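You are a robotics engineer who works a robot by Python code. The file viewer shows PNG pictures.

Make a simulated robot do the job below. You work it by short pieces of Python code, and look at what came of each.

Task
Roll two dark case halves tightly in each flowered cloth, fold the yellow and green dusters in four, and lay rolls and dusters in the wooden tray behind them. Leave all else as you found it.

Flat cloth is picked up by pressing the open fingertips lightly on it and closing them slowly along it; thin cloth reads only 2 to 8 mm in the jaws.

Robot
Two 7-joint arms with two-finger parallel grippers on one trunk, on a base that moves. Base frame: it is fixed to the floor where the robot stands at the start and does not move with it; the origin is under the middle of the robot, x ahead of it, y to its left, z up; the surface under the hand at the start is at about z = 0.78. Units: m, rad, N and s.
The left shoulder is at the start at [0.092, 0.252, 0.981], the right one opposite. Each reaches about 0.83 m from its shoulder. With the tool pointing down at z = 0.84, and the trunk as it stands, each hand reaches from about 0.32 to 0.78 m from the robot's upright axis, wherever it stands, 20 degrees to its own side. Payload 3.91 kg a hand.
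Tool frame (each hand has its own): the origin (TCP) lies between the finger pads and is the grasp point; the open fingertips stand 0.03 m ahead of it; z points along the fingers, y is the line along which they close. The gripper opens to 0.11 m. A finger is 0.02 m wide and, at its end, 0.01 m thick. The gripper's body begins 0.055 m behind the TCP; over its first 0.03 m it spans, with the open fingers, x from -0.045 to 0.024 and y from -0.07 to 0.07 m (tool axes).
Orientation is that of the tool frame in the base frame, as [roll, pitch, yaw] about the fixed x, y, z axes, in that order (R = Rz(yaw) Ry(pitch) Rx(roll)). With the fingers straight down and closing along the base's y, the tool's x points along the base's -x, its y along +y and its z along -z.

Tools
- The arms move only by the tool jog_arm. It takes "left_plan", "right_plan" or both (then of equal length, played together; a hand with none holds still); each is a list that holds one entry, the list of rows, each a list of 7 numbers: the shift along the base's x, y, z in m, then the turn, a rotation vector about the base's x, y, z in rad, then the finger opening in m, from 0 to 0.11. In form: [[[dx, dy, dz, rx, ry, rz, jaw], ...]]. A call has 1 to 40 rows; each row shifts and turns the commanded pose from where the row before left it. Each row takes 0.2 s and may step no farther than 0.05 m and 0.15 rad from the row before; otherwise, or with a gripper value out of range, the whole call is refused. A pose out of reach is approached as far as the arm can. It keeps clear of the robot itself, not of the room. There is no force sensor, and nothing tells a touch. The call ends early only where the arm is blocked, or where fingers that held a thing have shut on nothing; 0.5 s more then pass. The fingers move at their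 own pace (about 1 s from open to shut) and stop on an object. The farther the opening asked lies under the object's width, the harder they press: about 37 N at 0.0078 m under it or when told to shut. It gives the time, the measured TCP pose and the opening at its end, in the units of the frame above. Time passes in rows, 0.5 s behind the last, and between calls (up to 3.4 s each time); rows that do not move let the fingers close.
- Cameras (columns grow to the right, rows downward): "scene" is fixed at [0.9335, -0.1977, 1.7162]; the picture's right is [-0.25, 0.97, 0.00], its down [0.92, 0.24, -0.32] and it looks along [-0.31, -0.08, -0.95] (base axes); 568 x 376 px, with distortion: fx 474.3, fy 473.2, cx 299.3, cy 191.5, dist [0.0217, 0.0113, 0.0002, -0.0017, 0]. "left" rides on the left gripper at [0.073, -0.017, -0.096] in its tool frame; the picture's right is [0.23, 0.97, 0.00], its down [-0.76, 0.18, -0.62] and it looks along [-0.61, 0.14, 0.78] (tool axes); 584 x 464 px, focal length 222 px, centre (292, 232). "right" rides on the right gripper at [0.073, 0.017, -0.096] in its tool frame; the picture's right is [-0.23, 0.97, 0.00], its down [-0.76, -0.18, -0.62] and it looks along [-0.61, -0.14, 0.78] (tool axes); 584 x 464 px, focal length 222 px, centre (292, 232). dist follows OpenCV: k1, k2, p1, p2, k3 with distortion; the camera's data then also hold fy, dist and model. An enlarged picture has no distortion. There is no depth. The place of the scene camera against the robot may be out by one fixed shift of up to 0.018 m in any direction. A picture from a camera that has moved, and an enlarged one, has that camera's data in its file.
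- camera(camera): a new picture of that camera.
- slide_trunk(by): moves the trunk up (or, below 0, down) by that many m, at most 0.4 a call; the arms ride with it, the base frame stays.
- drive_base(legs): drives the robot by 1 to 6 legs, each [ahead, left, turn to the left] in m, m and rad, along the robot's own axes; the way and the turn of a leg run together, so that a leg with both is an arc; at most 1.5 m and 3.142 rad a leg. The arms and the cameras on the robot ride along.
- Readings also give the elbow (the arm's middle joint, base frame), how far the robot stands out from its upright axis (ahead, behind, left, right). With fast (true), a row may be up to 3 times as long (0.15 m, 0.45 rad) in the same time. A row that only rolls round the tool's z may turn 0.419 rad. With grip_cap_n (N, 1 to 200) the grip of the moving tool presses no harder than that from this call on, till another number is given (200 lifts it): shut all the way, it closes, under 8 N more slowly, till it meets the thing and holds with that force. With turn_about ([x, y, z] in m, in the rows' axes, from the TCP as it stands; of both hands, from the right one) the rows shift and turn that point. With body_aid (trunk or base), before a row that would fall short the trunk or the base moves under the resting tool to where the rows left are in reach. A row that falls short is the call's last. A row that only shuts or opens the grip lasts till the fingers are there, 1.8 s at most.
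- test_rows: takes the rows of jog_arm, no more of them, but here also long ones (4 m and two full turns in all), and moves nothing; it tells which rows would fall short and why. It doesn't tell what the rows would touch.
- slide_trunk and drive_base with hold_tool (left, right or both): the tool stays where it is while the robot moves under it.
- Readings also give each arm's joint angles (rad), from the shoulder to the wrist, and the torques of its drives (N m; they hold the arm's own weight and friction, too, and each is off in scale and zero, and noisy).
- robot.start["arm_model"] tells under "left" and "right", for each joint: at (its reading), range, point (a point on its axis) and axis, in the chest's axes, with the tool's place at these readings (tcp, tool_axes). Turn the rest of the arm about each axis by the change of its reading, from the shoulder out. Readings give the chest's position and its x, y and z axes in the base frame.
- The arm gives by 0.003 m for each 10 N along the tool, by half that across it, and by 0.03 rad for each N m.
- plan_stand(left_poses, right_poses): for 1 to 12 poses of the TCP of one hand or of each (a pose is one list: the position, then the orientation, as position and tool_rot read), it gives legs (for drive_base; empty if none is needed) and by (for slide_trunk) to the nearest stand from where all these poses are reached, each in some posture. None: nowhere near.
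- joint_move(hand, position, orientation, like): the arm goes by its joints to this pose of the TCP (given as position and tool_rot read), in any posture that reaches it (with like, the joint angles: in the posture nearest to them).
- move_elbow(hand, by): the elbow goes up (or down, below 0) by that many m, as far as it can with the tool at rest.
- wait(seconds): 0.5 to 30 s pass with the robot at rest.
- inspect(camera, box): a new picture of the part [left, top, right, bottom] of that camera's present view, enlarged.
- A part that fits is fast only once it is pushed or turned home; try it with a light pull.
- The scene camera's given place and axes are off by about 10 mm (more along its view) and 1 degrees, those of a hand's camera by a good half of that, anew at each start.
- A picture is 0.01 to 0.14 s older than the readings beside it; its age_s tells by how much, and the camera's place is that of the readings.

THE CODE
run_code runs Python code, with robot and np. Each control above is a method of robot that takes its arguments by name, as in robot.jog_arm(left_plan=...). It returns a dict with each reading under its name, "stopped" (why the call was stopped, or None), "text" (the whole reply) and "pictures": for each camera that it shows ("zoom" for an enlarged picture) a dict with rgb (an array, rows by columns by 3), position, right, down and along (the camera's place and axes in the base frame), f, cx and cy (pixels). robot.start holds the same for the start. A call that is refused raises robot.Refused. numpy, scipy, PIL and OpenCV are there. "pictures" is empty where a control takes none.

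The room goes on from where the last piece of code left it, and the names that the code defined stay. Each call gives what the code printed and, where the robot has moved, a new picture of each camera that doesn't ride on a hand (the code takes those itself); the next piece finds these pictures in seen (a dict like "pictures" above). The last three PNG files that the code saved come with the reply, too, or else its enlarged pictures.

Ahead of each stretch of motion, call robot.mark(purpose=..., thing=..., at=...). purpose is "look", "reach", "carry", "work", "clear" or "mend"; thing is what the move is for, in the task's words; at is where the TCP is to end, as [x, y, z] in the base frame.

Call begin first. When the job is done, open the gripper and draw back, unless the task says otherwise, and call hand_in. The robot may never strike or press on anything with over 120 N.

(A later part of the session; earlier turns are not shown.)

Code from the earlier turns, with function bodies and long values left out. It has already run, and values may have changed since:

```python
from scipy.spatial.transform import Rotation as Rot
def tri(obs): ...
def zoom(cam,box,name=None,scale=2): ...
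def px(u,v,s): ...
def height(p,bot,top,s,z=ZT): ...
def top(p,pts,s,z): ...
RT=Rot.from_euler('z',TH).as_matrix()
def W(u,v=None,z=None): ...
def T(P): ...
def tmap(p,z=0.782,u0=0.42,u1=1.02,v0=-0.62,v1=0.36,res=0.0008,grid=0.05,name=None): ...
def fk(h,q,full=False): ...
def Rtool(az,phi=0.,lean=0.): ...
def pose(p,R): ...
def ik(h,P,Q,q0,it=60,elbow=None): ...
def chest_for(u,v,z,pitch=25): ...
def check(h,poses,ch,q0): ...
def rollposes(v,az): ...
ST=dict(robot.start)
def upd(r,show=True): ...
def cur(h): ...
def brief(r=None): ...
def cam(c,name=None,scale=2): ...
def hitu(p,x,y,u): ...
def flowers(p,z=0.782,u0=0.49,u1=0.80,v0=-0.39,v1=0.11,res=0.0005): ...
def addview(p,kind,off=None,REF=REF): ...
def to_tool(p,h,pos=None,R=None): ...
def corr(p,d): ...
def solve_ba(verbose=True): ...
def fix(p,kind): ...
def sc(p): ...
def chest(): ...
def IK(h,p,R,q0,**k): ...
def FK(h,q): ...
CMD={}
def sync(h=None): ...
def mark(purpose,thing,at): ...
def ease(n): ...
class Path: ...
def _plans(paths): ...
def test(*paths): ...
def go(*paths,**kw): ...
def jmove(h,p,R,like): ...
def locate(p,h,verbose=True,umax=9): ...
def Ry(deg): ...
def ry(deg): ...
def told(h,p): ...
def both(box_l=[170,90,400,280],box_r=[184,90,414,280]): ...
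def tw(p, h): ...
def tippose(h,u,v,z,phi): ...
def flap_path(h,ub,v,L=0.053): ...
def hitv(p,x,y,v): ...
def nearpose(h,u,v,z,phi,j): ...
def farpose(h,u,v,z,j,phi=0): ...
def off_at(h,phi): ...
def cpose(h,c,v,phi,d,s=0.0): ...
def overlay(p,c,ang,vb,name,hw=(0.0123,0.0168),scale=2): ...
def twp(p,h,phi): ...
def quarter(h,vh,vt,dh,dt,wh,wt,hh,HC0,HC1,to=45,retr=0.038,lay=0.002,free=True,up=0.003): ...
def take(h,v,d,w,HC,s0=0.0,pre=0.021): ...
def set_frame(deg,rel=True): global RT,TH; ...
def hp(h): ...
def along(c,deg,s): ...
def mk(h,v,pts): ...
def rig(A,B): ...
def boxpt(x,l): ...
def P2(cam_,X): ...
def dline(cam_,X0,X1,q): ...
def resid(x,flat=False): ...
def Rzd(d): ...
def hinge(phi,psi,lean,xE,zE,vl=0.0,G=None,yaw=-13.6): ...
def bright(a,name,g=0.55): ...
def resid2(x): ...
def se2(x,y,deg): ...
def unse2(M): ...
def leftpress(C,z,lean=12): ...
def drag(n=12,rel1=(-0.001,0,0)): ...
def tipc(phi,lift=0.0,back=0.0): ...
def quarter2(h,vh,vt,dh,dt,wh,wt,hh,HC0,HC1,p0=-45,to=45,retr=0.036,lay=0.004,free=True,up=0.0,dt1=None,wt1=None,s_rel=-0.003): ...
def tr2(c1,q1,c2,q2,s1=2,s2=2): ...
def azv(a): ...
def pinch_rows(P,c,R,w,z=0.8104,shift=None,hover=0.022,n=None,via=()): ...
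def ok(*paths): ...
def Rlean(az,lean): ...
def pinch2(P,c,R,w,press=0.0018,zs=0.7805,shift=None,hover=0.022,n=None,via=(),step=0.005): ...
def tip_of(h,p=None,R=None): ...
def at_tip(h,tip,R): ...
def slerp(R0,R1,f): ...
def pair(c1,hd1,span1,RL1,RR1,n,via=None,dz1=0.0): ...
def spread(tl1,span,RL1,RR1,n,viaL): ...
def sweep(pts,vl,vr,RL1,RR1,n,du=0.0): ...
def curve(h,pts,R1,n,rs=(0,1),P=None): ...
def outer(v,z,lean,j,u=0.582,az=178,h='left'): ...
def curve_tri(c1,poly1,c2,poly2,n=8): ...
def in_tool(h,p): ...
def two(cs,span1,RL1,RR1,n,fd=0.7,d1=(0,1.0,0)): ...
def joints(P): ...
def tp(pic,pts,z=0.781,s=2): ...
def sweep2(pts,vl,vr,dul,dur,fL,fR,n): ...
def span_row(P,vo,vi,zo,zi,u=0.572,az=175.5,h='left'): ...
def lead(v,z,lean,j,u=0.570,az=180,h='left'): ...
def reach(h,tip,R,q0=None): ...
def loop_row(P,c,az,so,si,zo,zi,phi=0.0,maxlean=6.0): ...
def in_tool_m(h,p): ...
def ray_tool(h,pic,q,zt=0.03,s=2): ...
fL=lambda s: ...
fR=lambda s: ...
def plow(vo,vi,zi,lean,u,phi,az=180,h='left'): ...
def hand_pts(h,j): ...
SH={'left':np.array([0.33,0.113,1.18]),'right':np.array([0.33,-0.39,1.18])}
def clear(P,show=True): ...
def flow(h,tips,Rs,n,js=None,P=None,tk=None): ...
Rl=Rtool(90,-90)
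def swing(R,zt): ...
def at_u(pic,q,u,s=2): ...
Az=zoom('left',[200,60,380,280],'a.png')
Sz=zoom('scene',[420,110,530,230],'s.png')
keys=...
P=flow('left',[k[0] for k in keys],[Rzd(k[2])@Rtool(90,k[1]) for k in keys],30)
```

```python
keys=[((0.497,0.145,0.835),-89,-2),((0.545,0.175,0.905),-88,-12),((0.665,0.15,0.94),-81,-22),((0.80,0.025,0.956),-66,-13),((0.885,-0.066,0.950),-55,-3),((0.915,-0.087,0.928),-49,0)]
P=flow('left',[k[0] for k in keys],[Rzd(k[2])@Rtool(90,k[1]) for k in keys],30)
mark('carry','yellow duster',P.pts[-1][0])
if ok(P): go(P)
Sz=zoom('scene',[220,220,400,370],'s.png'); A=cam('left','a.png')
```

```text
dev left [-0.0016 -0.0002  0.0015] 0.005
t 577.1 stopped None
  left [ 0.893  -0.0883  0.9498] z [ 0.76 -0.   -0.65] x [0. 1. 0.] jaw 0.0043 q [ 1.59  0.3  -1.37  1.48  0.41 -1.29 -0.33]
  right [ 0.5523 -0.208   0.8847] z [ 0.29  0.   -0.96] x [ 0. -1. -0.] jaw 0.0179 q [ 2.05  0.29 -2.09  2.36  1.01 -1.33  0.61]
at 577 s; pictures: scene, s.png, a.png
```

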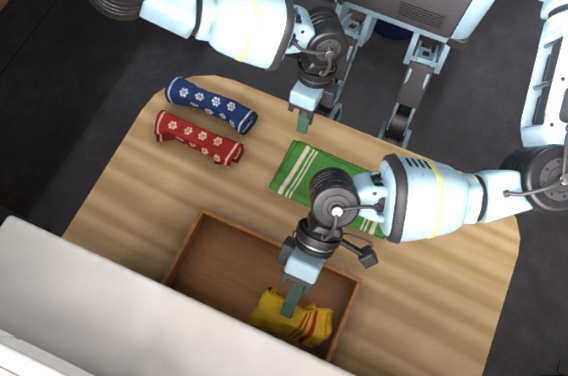

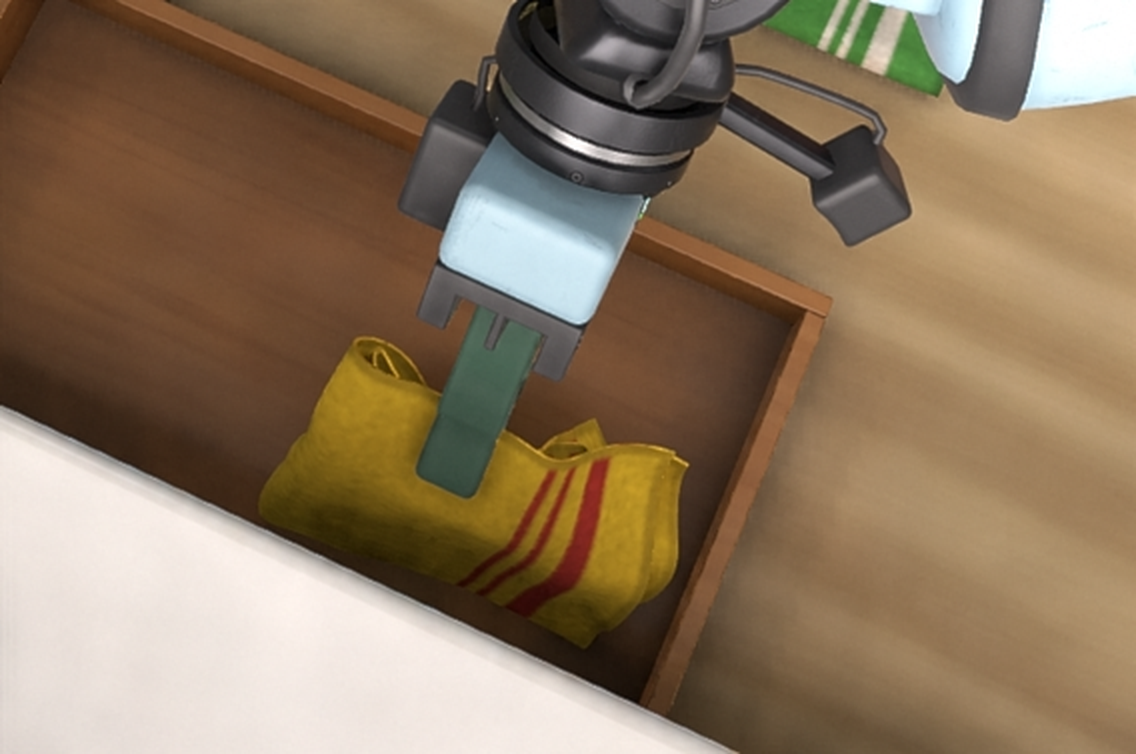

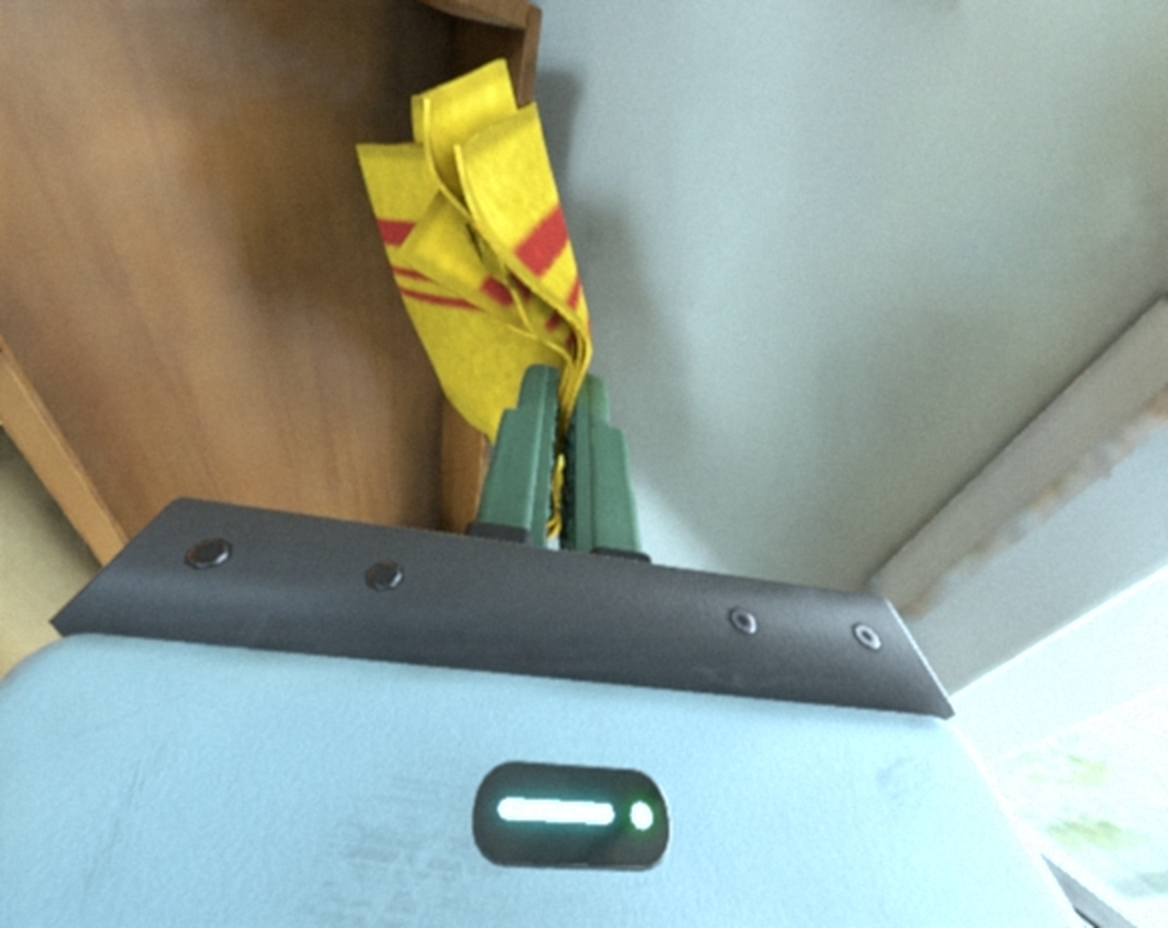

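```python
for z in (0.83,0.85,0.88): print(z,tp(Sz,[(587,646),(262,505),(400,565),(688,463),(352,342)],z))
print('tray corner/rim',tp(Sz,[(808,312),(640,700),(832,300)],0.833),'tips',tp(Sz,[(445,487)],0.93))
print('left cam: far-left rim corner',tp(A,[(541,8),(527,8),(488,440),(481,440)],0.833),'floor edge',tp(A,[(443,450),(445,520),(455,25)],0.786))
print('bottom silhouettes',tr2(A,(470,425),Sz,(262,505)),tr2(A,(440,385),Sz,(262,505)))
print('L1 corner',tr2(A,(458,146),Sz,(675,452)),'L4 corner',tr2(A,(357,146),Sz,(596,420)))
```

```text
0.83 [[ 0.9377 -0.0165  0.83  ]
 [ 0.9416 -0.1423  0.83  ]
 [ 0.94   -0.0883  0.83  ]
 [ 0.8653 -0.0084  0.83  ]
 [ 0.8761 -0.1377  0.83  ]]
0.85 [[ 0.9381 -0.017   0.85  ]
 [ 0.9419 -0.14    0.85  ]
 [ 0.9403 -0.0872  0.85  ]
 [ 0.8672 -0.0091  0.85  ]
 [ 0.8778 -0.1355  0.85  ]]
0.88 [[ 0.9386 -0.0177  0.88  ]
 [ 0.9423 -0.1364  0.88  ]
 [ 0.9407 -0.0855  0.88  ]
 [ 0.8702 -0.0101  0.88  ]
 [ 0.8804 -0.1321  0.88  ]]
tray corner/rim [[0.7978 0.0107 0.833 ]
 [0.9466 0.0075 0.833 ]
 [0.7901 0.0171 0.833 ]] tips [[ 0.9139 -0.0796  0.93  ]]
left cam: far-left rim corner [[ 0.9687  0.0091  0.833 ]
 [ 0.962   0.0074  0.833 ]
 [ 0.9677 -0.1879  0.833 ]
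 [ 0.9619 -0.1855  0.833 ]] floor edge [[ 0.9694 -0.2286  0.786 ]
 [ 0.9743 -0.3068  0.786 ]
 [ 0.9668 -0.0008  0.786 ]]
bottom silhouettes (array([ 0.9373, -0.1444,  0.8551]), [0.0068, 0.0068]) (array([ 0.9402, -0.1448,  0.8215]), [0.0019, 0.0019])
L1 corner (array([ 0.8718, -0.0211,  0.9181]), [0.0046, 0.0046]) L4 corner (array([ 0.8712, -0.039 ,  0.8794]), [0.0056, 0.0056])
at 577 s; pictures: none, as the robot has not moved
```

```python
keys=[((0.933,-0.087,0.903),-47),((0.925,-0.087,0.878),-45),((0.902,-0.087,0.853),-41),((0.879,-0.087,0.829),-35),((0.857,-0.087,0.803),-28)]
P=flow('left',[k[0] for k in keys],[Rtool(90,k[1]) for k in keys],14)
clear(P); print([np.round(tip_of('left',a[0],a[1]),3)[[0,2]] for a in P.pts])
mark('carry','yellow duster',P.pts[-1][0])
if ok(P): go(P)
Sz=zoom('scene',[220,220,400,370],'s.png'); A=cam('left','a.png'); bright(Sz,'s.png',0.7)
```

```text
{'table/f': (0.0197, 13), 'sill/b': (0.0465, 1), 'near/f': (0.019, 13), 'near/b': (0.0281, 13)} wrist-shoulder 0.487 0.507
[array([0.921, 0.922]), array([0.928, 0.914]), array([0.933, 0.905]), array([0.932, 0.894]), array([0.928, 0.882]), array([0.92 , 0.871]), array([0.91 , 0.861]), array([0.901, 0.852]), array([0.892, 0.843]), array([0.883, 0.833]), array([0.875, 0.825]), array([0.868, 0.816]), array([0.862, 0.809]), array([0.857, 0.803])]
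  dev left [-0.0018 -0.0001  0.0011] 0.003
t 580.7 stopped None
  left [ 0.8434 -0.0883  0.8312] z [ 0.47  0.   -0.88] x [0. 1. 0.] jaw 0.0043 q [ 1.47  0.26 -1.39  1.35  0.66 -1.29 -0.43]
  right [ 0.5522 -0.208   0.8847] z [ 0.29  0.   -0.96] x [ 0. -1. -0.] jaw 0.0179 q [ 2.05  0.29 -2.09  2.36  1.01 -1.33  0.61]
at 581 s; pictures: scene, a.png, s.png
```

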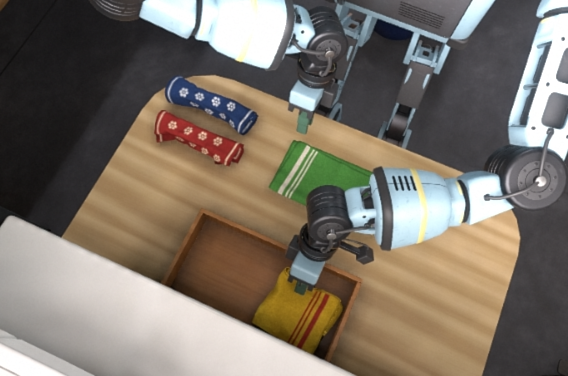

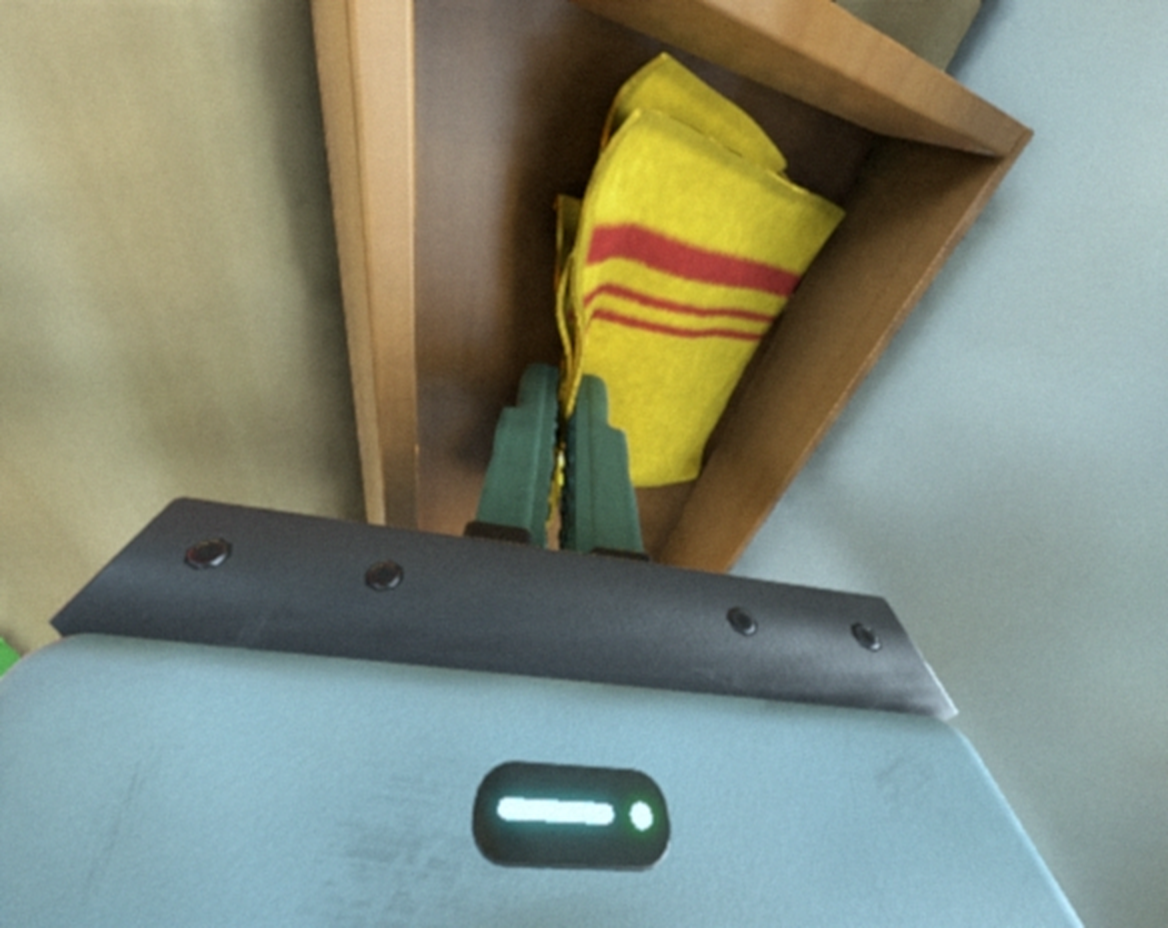

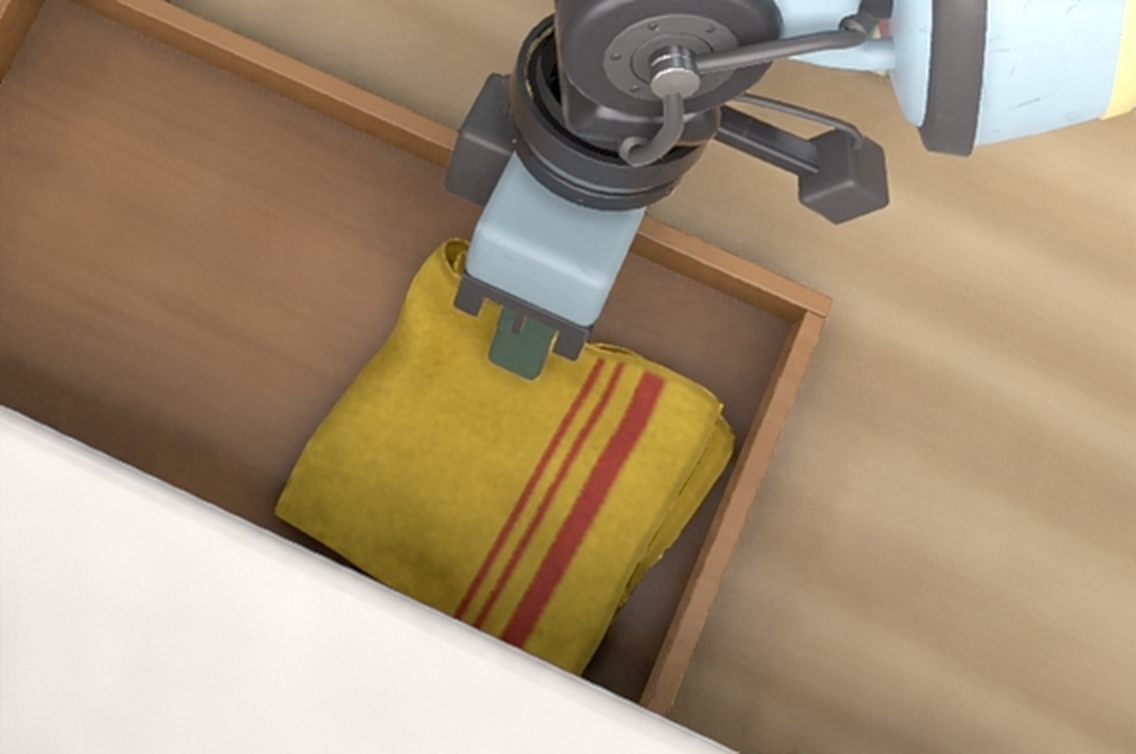

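```python
Az=zoom('left',[250,10,440,220],'a.png'); bright(Az,'a.png',0.8)
Sz2=zoom('scene',[280,270,360,350],'s.png'); bright(Sz2,'s.png',0.6)
print('L1 corner',tr2(A,(640,112),Sz,(720,403)),'L2 corner',tr2(A,(665,55),Sz,(735,440)),'stripe end',tr2(A,(592,245),Sz,(655,375)),'far-left',tp(A,[(843,210),(785,168),(557,197)],0.79))
```

```text
L1 corner (array([ 0.84  , -0.0094,  0.8229]), [0.0036, 0.0036]) L2 corner (array([0.8492, 0.0007, 0.8122]), [0.0041, 0.0041]) stripe end (array([ 0.8392, -0.0341,  0.8192]), [0.0027, 0.0027]) far-left [[ 0.959  -0.0213  0.79  ]
 [ 0.92   -0.0144  0.79  ]
 [ 0.843  -0.0335  0.79  ]]
at 581 s; pictures: a.png, s.png
```

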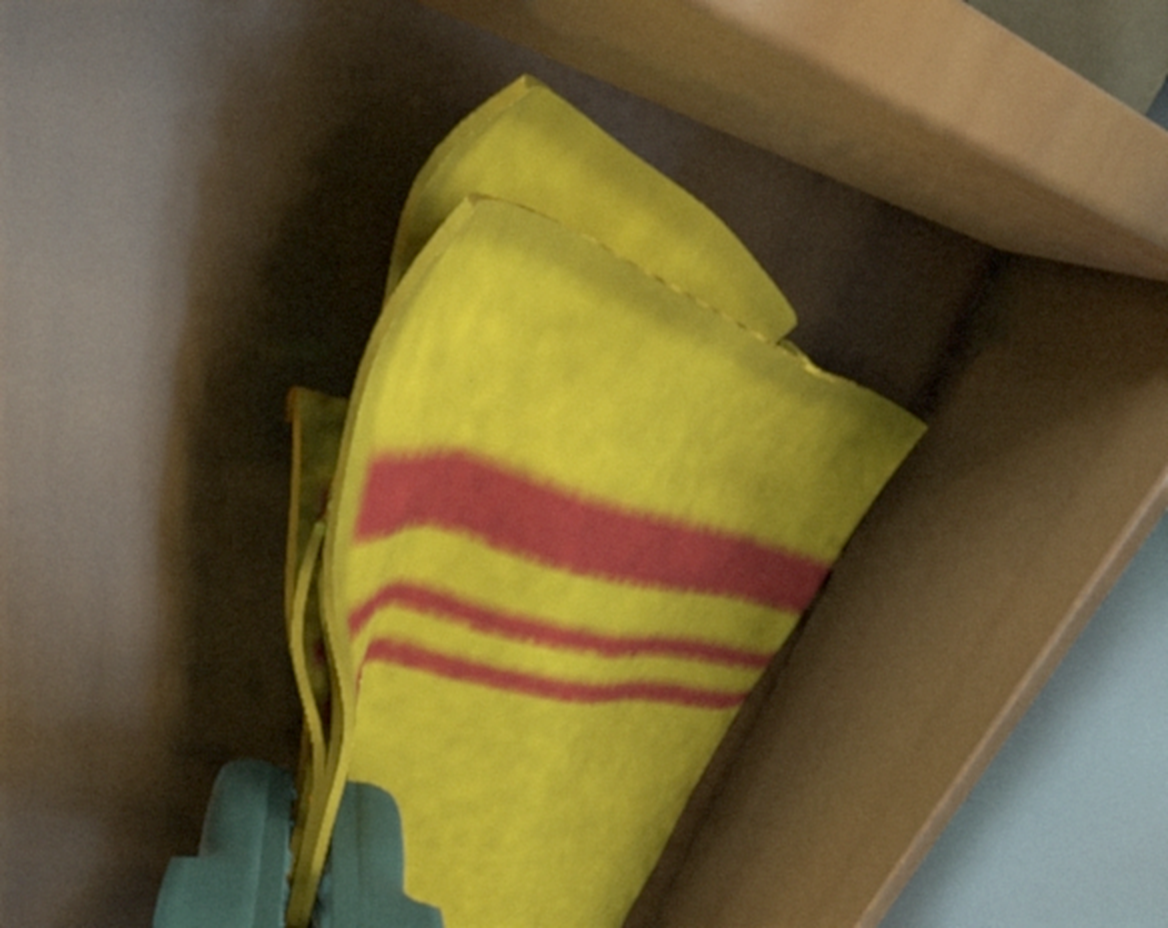

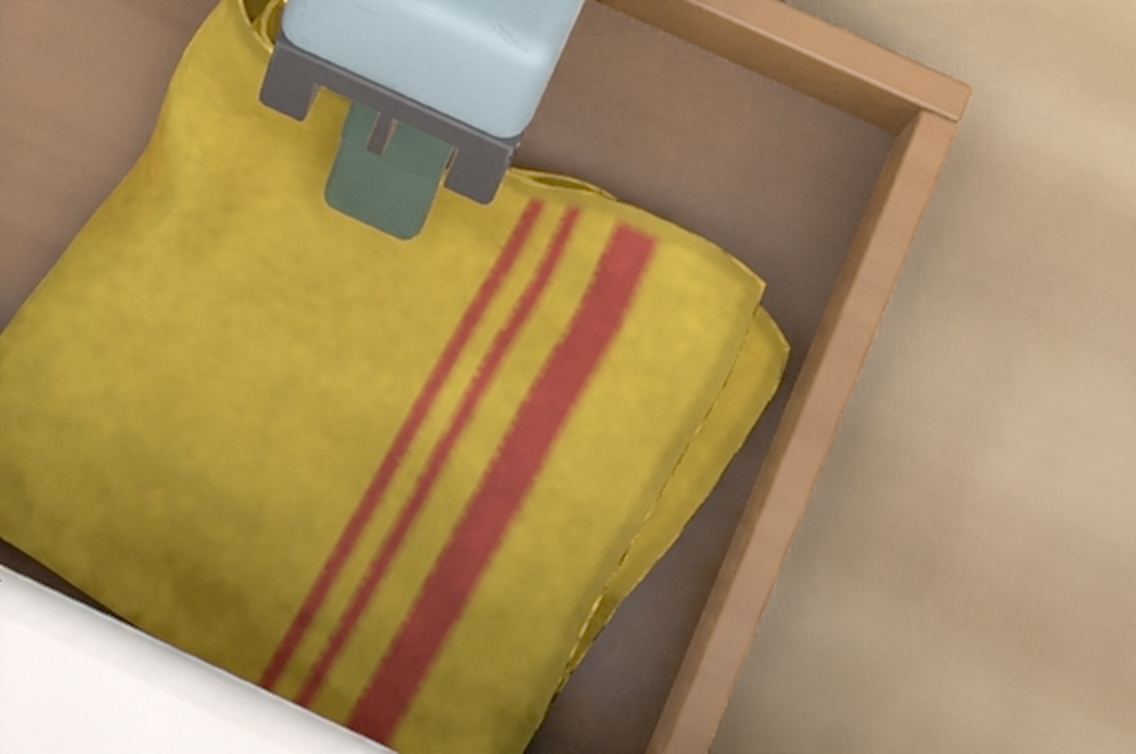

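```python
P=Path('left')
P.add(*at_tip('left',(0.852,-0.087,0.801),Rtool(90,-28))); P.add(*at_tip('left',(0.852,-0.087,0.801),Rtool(90,-28)),j=0.018); P.hold(1)
for t,ph in (((0.847,-0.087,0.806),-27),((0.839,-0.087,0.817),-25),((0.829,-0.087,0.836),-22),((0.815,-0.088,0.860),-18),((0.797,-0.09,0.876),-14)): P.add(*at_tip('left',t,Rtool(90,ph)))
clear(P); mark('clear','yellow duster',P.pts[-1][0])
if ok(P): go(P)
Sz=zoom('scene',[220,220,400,370],'s.png'); A=cam('left','a.png'); bright(Sz,'s.png',0.7)
import linecache
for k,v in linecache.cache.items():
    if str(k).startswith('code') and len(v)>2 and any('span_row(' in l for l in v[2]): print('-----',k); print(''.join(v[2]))
```

```text
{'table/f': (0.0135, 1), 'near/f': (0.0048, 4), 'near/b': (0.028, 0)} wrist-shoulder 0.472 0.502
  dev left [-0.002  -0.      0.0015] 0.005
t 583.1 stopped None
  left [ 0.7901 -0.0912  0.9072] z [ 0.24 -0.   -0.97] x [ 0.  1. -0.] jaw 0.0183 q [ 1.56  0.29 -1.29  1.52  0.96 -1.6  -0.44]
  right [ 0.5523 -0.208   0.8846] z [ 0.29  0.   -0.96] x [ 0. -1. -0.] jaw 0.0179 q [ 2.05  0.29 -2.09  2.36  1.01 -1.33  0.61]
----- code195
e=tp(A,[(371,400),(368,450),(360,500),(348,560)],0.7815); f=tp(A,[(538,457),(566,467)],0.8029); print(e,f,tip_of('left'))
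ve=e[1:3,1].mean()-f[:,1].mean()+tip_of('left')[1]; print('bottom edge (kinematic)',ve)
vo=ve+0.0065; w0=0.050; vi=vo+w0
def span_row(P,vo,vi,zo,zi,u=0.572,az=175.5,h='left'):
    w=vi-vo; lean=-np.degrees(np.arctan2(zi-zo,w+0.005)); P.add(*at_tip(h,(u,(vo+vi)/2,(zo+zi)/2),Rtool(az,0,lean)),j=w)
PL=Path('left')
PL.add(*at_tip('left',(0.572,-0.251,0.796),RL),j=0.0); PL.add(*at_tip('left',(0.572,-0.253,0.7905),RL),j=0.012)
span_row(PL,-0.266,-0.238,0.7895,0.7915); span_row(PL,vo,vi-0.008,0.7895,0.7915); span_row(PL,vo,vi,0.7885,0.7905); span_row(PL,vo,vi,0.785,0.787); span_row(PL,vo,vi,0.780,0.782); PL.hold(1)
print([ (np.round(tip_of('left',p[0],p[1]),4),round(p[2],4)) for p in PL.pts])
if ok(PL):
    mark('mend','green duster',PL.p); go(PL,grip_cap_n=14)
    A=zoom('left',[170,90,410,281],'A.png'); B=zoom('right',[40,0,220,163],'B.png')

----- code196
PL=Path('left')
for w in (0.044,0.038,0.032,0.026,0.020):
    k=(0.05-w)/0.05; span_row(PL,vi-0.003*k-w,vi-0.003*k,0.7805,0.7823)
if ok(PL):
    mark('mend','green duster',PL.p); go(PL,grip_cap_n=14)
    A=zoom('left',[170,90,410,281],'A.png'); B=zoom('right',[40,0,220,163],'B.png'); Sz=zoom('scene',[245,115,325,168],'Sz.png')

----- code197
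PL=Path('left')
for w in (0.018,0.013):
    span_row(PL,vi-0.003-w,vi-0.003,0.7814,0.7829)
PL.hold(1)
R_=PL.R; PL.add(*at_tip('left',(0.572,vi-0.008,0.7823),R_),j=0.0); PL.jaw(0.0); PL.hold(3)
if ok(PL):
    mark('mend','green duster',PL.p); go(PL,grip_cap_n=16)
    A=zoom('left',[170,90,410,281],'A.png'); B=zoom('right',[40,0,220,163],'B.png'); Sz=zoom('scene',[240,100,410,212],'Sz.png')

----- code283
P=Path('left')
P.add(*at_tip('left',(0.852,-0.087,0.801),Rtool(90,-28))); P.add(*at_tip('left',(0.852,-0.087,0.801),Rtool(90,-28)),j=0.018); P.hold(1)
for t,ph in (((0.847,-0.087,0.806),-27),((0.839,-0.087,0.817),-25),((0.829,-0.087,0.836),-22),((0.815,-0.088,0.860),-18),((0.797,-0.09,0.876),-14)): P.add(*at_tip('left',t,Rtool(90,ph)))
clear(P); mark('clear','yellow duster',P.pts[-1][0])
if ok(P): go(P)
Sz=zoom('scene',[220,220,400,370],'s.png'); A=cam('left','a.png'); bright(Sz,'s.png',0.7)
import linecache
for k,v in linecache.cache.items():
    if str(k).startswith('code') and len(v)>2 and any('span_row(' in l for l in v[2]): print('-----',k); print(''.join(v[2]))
at 583 s; pictures: scene, a.png, s.png
```

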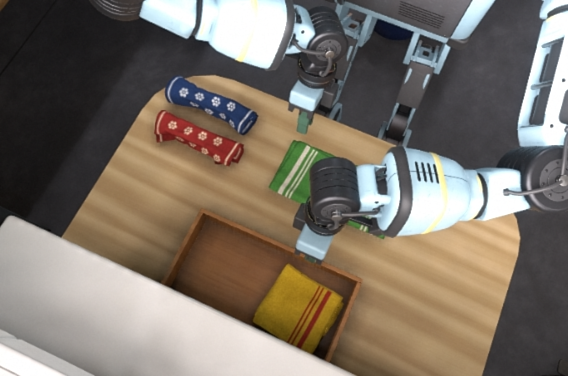

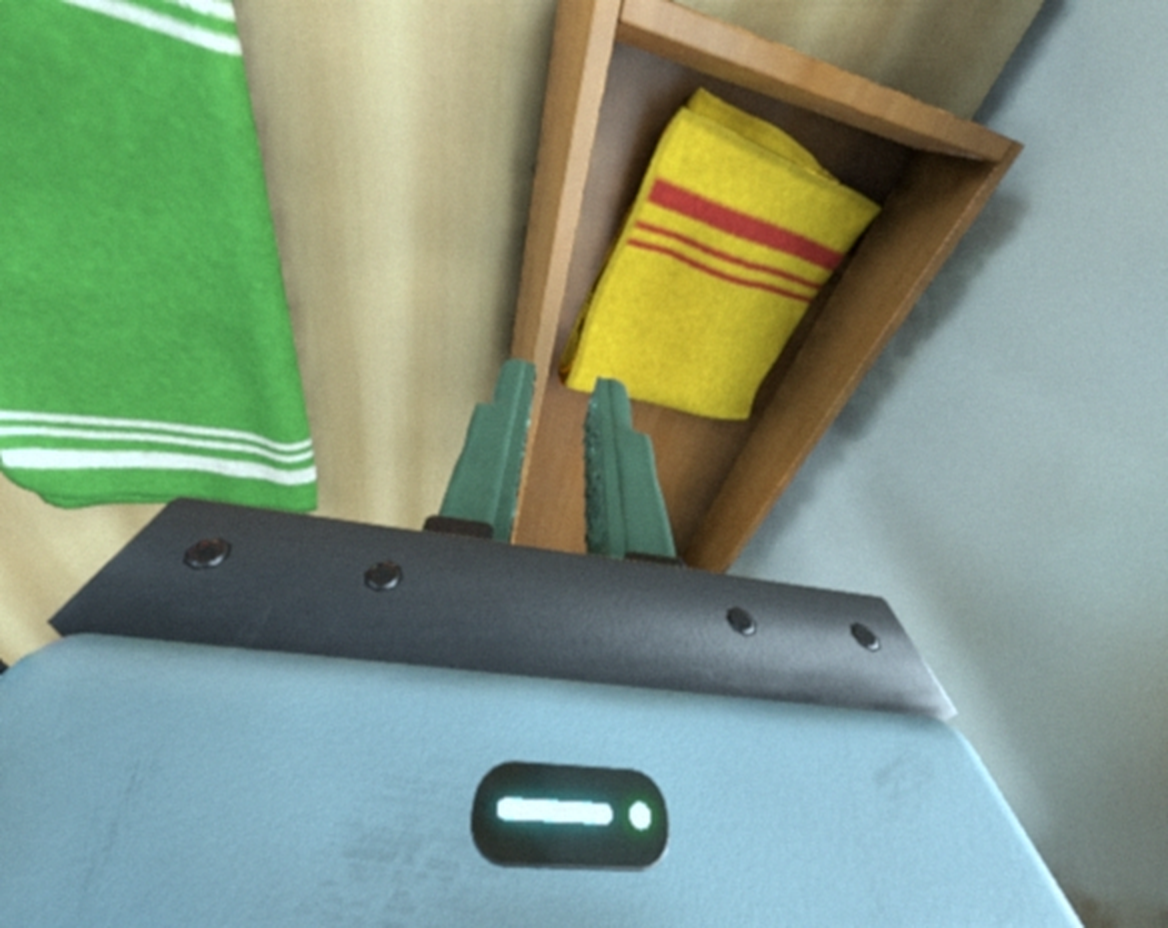

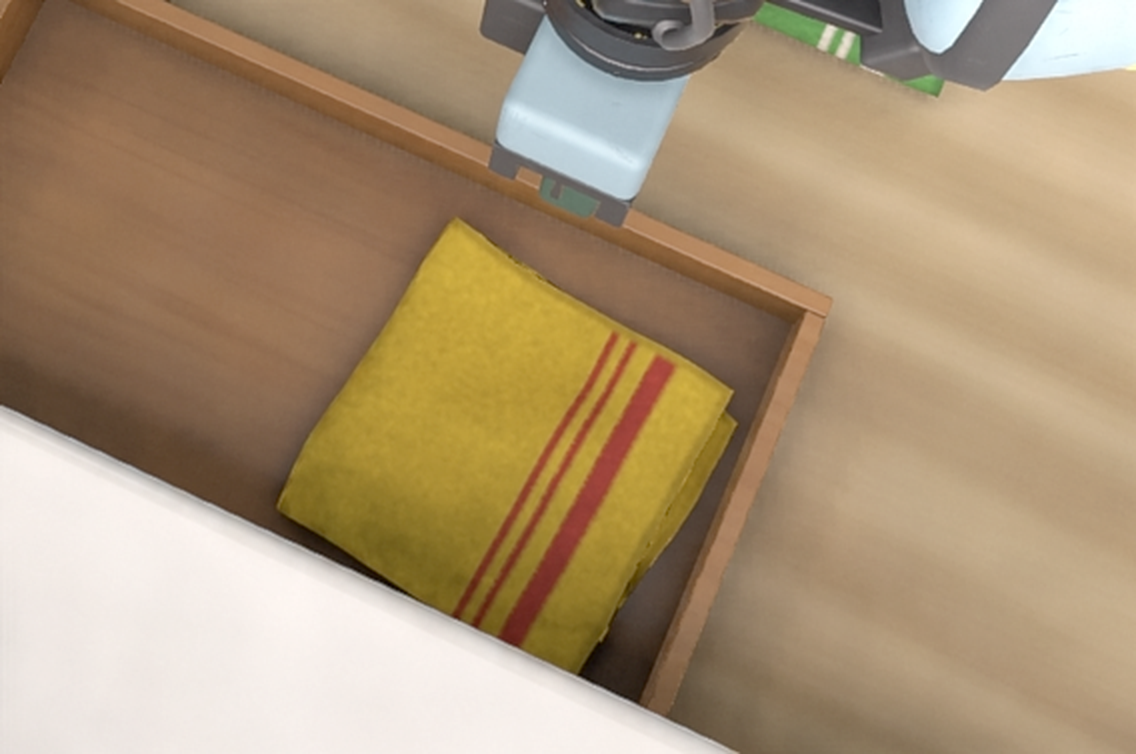

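```python
print('yellow in tray',tp(Sz,[(457,218),(278,510),(733,392),(737,422),(580,672)],0.795),tp(A,[(878,207),(748,417),(565,385),(702,88)],0.795))
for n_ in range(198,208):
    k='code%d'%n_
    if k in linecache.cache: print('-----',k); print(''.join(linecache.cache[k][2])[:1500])
```

```text
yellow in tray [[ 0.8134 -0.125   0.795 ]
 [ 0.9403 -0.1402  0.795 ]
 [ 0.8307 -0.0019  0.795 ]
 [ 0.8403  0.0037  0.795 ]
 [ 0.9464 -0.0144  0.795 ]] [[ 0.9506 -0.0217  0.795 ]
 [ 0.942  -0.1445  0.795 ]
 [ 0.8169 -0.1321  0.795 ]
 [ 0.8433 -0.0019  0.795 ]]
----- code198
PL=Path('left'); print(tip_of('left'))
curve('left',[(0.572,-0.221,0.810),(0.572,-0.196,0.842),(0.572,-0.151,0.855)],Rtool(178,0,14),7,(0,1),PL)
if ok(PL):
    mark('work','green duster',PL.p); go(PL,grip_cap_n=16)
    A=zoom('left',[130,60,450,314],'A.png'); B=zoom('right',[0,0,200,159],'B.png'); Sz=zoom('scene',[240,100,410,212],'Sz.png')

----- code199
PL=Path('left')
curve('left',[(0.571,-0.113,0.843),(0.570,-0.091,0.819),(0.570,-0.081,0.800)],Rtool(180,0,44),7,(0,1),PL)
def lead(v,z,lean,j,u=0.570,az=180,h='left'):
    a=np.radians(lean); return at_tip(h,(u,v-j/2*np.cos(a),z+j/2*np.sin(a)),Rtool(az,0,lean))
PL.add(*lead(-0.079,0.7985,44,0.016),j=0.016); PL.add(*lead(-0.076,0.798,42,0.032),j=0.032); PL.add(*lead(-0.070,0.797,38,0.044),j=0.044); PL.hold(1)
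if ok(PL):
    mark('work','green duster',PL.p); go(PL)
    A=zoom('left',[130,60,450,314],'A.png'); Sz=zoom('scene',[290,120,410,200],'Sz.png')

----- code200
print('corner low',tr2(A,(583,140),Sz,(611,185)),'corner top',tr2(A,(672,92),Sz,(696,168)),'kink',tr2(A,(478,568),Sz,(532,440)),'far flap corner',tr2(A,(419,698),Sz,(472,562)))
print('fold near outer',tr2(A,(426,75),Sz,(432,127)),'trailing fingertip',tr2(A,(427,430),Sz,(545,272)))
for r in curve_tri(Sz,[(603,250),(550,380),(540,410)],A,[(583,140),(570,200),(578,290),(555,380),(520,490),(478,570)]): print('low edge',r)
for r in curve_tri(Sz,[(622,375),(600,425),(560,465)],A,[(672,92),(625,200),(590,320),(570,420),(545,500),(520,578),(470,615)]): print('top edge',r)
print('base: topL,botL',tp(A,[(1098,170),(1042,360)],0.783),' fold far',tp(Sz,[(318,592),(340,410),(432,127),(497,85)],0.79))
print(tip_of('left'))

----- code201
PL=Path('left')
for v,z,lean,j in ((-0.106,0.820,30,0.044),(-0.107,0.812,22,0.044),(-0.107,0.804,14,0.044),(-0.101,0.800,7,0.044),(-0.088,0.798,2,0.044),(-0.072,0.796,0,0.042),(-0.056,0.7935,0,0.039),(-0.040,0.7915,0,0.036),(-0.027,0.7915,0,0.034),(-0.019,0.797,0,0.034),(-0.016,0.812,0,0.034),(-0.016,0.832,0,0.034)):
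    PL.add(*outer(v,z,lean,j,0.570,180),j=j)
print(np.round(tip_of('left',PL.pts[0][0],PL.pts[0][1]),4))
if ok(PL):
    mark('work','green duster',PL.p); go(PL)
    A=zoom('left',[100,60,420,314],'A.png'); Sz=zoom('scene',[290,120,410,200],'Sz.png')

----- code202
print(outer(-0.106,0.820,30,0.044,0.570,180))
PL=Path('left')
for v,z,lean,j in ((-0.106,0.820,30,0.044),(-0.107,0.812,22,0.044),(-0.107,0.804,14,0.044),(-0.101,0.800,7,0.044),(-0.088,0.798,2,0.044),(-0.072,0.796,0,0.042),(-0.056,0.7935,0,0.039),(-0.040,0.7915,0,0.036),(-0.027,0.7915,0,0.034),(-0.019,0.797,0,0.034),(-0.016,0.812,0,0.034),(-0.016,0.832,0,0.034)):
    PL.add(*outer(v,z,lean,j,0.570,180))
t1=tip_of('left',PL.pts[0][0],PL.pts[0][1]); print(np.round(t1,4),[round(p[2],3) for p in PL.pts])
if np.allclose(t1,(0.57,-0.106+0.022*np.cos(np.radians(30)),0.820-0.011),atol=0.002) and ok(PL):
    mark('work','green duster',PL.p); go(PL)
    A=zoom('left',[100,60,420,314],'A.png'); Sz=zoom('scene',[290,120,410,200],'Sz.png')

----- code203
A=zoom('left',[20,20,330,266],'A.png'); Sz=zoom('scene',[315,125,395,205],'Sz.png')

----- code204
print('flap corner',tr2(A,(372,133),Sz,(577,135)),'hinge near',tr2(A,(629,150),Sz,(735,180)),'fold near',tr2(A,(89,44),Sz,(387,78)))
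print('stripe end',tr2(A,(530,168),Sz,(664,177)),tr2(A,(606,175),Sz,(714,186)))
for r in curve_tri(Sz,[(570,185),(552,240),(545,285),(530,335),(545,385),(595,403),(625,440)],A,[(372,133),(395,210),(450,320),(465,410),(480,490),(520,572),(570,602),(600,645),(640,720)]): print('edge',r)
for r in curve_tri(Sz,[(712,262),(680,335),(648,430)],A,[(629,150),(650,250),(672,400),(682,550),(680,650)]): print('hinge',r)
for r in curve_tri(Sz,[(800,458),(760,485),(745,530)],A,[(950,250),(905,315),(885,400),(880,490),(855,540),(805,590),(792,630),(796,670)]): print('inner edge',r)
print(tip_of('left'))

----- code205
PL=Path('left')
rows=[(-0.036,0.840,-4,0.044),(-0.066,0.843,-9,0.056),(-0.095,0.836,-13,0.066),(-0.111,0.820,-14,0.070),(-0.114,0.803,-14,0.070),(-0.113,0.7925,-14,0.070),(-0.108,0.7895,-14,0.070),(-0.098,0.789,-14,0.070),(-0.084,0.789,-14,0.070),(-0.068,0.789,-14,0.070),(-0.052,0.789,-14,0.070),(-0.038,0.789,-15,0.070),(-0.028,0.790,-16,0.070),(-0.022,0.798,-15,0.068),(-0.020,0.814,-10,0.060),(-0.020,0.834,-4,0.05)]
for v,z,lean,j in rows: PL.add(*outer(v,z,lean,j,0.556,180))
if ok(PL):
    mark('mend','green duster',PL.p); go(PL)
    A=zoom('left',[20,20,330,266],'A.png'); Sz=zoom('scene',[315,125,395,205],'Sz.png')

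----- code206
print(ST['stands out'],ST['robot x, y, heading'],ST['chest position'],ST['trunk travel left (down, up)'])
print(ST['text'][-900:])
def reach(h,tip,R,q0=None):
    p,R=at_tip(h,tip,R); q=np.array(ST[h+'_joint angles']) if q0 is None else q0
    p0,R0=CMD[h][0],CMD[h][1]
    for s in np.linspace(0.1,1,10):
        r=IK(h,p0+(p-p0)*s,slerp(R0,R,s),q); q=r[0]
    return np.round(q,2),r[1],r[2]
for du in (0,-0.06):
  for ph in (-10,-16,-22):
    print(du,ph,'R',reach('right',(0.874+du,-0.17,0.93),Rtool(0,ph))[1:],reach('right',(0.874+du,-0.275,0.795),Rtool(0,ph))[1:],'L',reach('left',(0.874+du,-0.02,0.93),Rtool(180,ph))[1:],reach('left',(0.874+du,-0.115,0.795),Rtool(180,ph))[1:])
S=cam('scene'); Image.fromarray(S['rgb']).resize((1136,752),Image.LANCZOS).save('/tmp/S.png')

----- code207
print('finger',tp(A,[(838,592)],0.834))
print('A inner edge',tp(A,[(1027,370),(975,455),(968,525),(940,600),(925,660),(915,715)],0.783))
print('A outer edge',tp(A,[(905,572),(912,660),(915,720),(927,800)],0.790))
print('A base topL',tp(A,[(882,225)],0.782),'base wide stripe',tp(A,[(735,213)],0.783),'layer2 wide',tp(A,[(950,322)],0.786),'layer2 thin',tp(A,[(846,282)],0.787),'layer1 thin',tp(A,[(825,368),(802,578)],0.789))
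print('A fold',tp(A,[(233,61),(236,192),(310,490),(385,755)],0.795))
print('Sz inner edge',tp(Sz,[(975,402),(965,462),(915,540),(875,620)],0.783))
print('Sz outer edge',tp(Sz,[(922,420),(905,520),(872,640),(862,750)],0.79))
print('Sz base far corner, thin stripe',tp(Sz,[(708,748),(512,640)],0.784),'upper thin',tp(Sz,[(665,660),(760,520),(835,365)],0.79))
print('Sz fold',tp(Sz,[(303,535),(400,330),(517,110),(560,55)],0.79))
at 583 s; pictures: none, as the robot has not moved
```

```python
def Rt2(az,phi,lean): return RT@Rot.from_euler('x',-np.radians(lean)).as_matrix()@RT.T@Rtool(az,phi)
for az in (180,0):
  for g in (22,28):
    print('az',az,'gamma',g)
    for nm,t,ln in (('grip',(0.625,0.284,0.783),88),('high',(0.865,-0.15,1.075),25),('drape end',(0.877,-0.32,0.89),25),('release',(0.877,-0.195,0.806),26)):
        P=Path('left'); P.add(*at_tip('left',t,Rt2(az,-g,ln)),j=0.018)
        r=clear(P,False); w_=np.linalg.norm(P.pts[0][0]-(RT.T@P.pts[0][1])[:,2]*0.19-SH['left'])
        print('  ',nm,reach('left',t,Rt2(az,-g,ln)),round(w_,3),{k:v[0] for k,v in r.items() if v[0]<0.03})
print(ST['stands out'],ST['left_elbow'])
S0=cam('scene','s.png')
```

```text
az 180 gamma 22
   grip (array([ 0.39,  0.64,  0.25,  0.94,  2.14, -1.74, -0.38]), 0.0, 0.27) 0.581 {'table/f': 0.0006}
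   high (array([ 1.95,  0.3 , -1.31,  1.38,  1.36, -1.27,  1.16]), 0.0, 0.7) 0.495 {}
   drape end (array([ 1.67, -0.27, -1.37,  0.68,  1.1 , -0.96,  1.04]), 0.0, 0.13) 0.592 {}
   release (array([ 1.43,  0.09, -1.24,  1.05,  0.95, -0.94,  0.99]), 0.0, 0.49) 0.55 {'table/f': 0.0157, 'near/b': 0.0254}
az 180 gamma 28
   grip (array([ 0.31,  0.58,  0.38,  1.05,  2.1 , -1.66, -0.33]), 0.0, 0.34) 0.567 {'table/f': 0.0}
   high (array([ 1.92,  0.33, -1.31,  1.48,  1.22, -1.24,  1.27]), 0.0, 0.73) 0.476 {}
   drape end (array([ 1.64, -0.22, -1.38,  0.82,  0.91, -0.95,  1.22]), 0.0, 0.18) 0.579 {}
   release (array([ 1.38,  0.12, -1.23,  1.14,  0.75, -0.92,  1.12]), 0.0, 0.52) 0.537 {'table/f': 0.0148, 'near/b': 0.0179}
az 0 gamma 22
   grip (array([ 0.62,  1.08, -0.93,  0.94, -0.04,  1.49, -0.81]), 0.0, 0.52) 0.581 {'table/f': 0.0006}
   high (array([ 1.97,  0.31, -1.34,  1.38,  1.39, -1.25, -1.97]), 0.0, 0.71) 0.495 {}
   drape end (array([ 1.7 , -0.26, -1.44,  0.68,  1.17, -0.94, -2.08]), 0.0, 0.14) 0.592 {}
   release (array([ 1.54,  0.12, -1.46,  1.05,  1.09, -0.84, -2.07]), 0.0, 0.52) 0.55 {'table/f': 0.0157, 'near/b': 0.0054}
az 0 gamma 28
   grip (array([ 0.52,  1.13, -0.89,  1.06,  0.07,  1.37, -0.87]), 0.0, 0.64) 0.567 {'table/f': 0.0}
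   high (array([ 1.96,  0.34, -1.37,  1.48,  1.26, -1.2 , -1.85]), 0.0, 0.74) 0.476 {}
   drape end (array([ 1.68, -0.22, -1.46,  0.82,  0.98, -0.91, -1.89]), 0.0, 0.18) 0.579 {}
   release (array([ 1.51,  0.15, -1.46,  1.14,  0.88, -0.81, -1.89]), 0.0, 0.55) 0.537 {'table/f': 0.0148, 'near/b': 0.0}
[0.59, 0.28, 0.39, 0.4] [0.617, 0.0762, 1.062]
at 583 s; pictures: s.png
```

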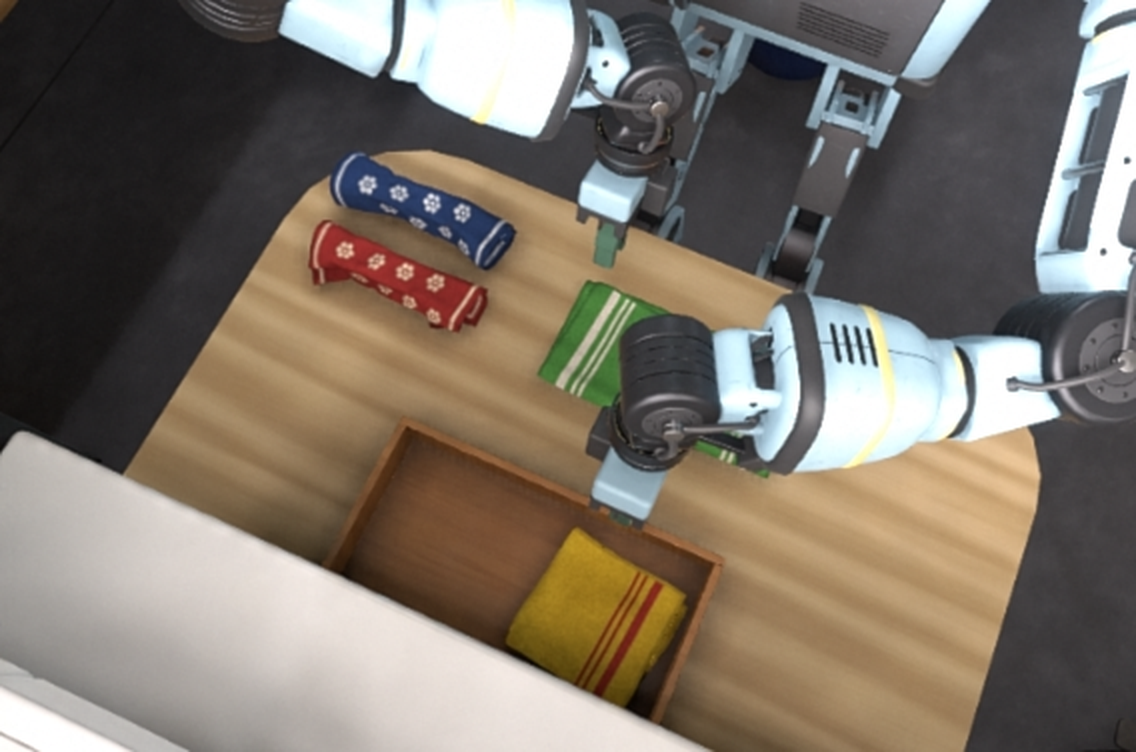

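```python
A=cam('left')
Rc=CMD['left'][1]; pm=np.array(ST['left_position'])
loc={k:Rc.T@np.array(A[k]) for k in ('right','down','along')}; lp=Rc.T@(np.array(A['position'])-pm)
def fake(tcp,R):
    d={k:R@loc[k] for k in loc}; d['position']=np.array(W(np.array(tcp)))+R@lp; d.update(f=A['f'],cx=A['cx'],cy=A['cy'],rgb=A['rgb']); return d
c1=fake((0.576,0.0695,0.8347),Rtool(180,-6,-4)); c2=fake((0.595,0.1331,0.8497),Rtool(180,-2)); c3=fake((0.5999,0.1432,0.8125),Rtool(180,0))
for nm,q1,q2,q3 in (('beam corner',(1077,207),(1080,227),(1078,243)),('beam corner2',(1112,167),(1113,188),(1110,207)),('joint',(968,468),(965,478),(970,503))):
    print(nm,tr2(c1,q1,c2,q2),tr2(c1,q1,c3,q3),tp(c2,[q2],0.45),tp(c2,[q2],0.0))
print('round thing',tr2(c2,(1050,392),c3,(1058,412)),tp(c2,[(960,415)],0.3))
print('scene leg',tp(S0,[(1120,735)],0.0))
```

```text
beam corner (array([0.5125, 0.976 , 0.0955]), [0.0031, 0.0031]) (array([0.5126, 0.9136, 0.1504]), [0.0016, 0.0016]) [[0.5133 0.6174 0.45  ]] [[0.5088 1.0751 0.    ]]
beam corner2 (array([0.452 , 0.9946, 0.0762]), [0.0025, 0.0025]) (array([0.4534, 1.005 , 0.0658]), [0.0005, 0.0005]) [[0.4793 0.6165 0.45  ]] [[ 0.4437  1.0735 -0.    ]]
joint (array([0.7652, 0.6291, 0.5525]), [0.0038, 0.0038]) (array([0.7278, 0.5447, 0.6053]), [0.0015, 0.0015]) [[0.8257 0.7661 0.45  ]] [[1.1065 1.3596 0.    ]]
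round thing (array([0.7193, 0.9335, 0.3142]), [0.0005, 0.0005]) [[0.7965 0.8426 0.3   ]]
scene leg [[0.6348 0.7812 0.    ]]
at 583 s; pictures: none, as the robot has not moved
```

```python
R9=Rtool(90,0)
PL=flow('left',[(0.745,-0.072,0.868),(0.665,-0.044,0.83),(0.633,-0.036,0.792)],[Rtool(90,-10),Rtool(90,-3),R9],11,js=[0.035,0.056,0.06])
PL.add(*at_tip('left',(0.633,-0.036,0.783),R9)); PL.add(*at_tip('left',(0.633,-0.036,0.779),R9)); PL.hold(1)
for v_ in (-0.031,-0.02,-0.005,0.008): PL.add(*at_tip('left',(0.633,v_,0.779),R9))
PR=flow('right',[(0.585,-0.32,0.885),(0.615,-0.42,0.89)],[Rtool(-90,-10),Rtool(-90,-3)],12,js=[0.04,0.056]); PR.hold(len(PL.pts)-len(PR.pts))
clear(PL); clear(PR)
mark('work','green duster',PL.pts[-1][0])
if ok(PL,PR): go(PL,PR)
Sz=zoom('scene',[250,110,470,260],'s.png'); A=cam('left','a.png'); B=cam('right','b.png')
```

```text
{'table/f': (0.0, 12), 'near/f': (0.0422, 0)} wrist-shoulder 0.37 0.463
{} wrist-shoulder 0.239 0.281
  dev left [-0.0014 -0.0027  0.0044] 0.007
  dev right [-0.002   0.0006  0.    ] 0.004
t 587.1 stopped None
  left [0.6339 0.0042 0.814 ] z [ 0.   -0.01 -1.  ] x [ 0.    1.   -0.01] jaw 0.0594 q [ 1.28  0.65 -1.34  1.98  1.02 -1.59 -0.31]
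  right [ 0.608  -0.4158  0.9188] z [ 0.05  0.   -1.  ] x [ 0. -1. -0.] jaw 0.0559 q [ 2.26  1.07 -2.18  2.29  1.4  -1.2  -0.36]
at 587 s; pictures: scene, s.png, a.png, b.png
```

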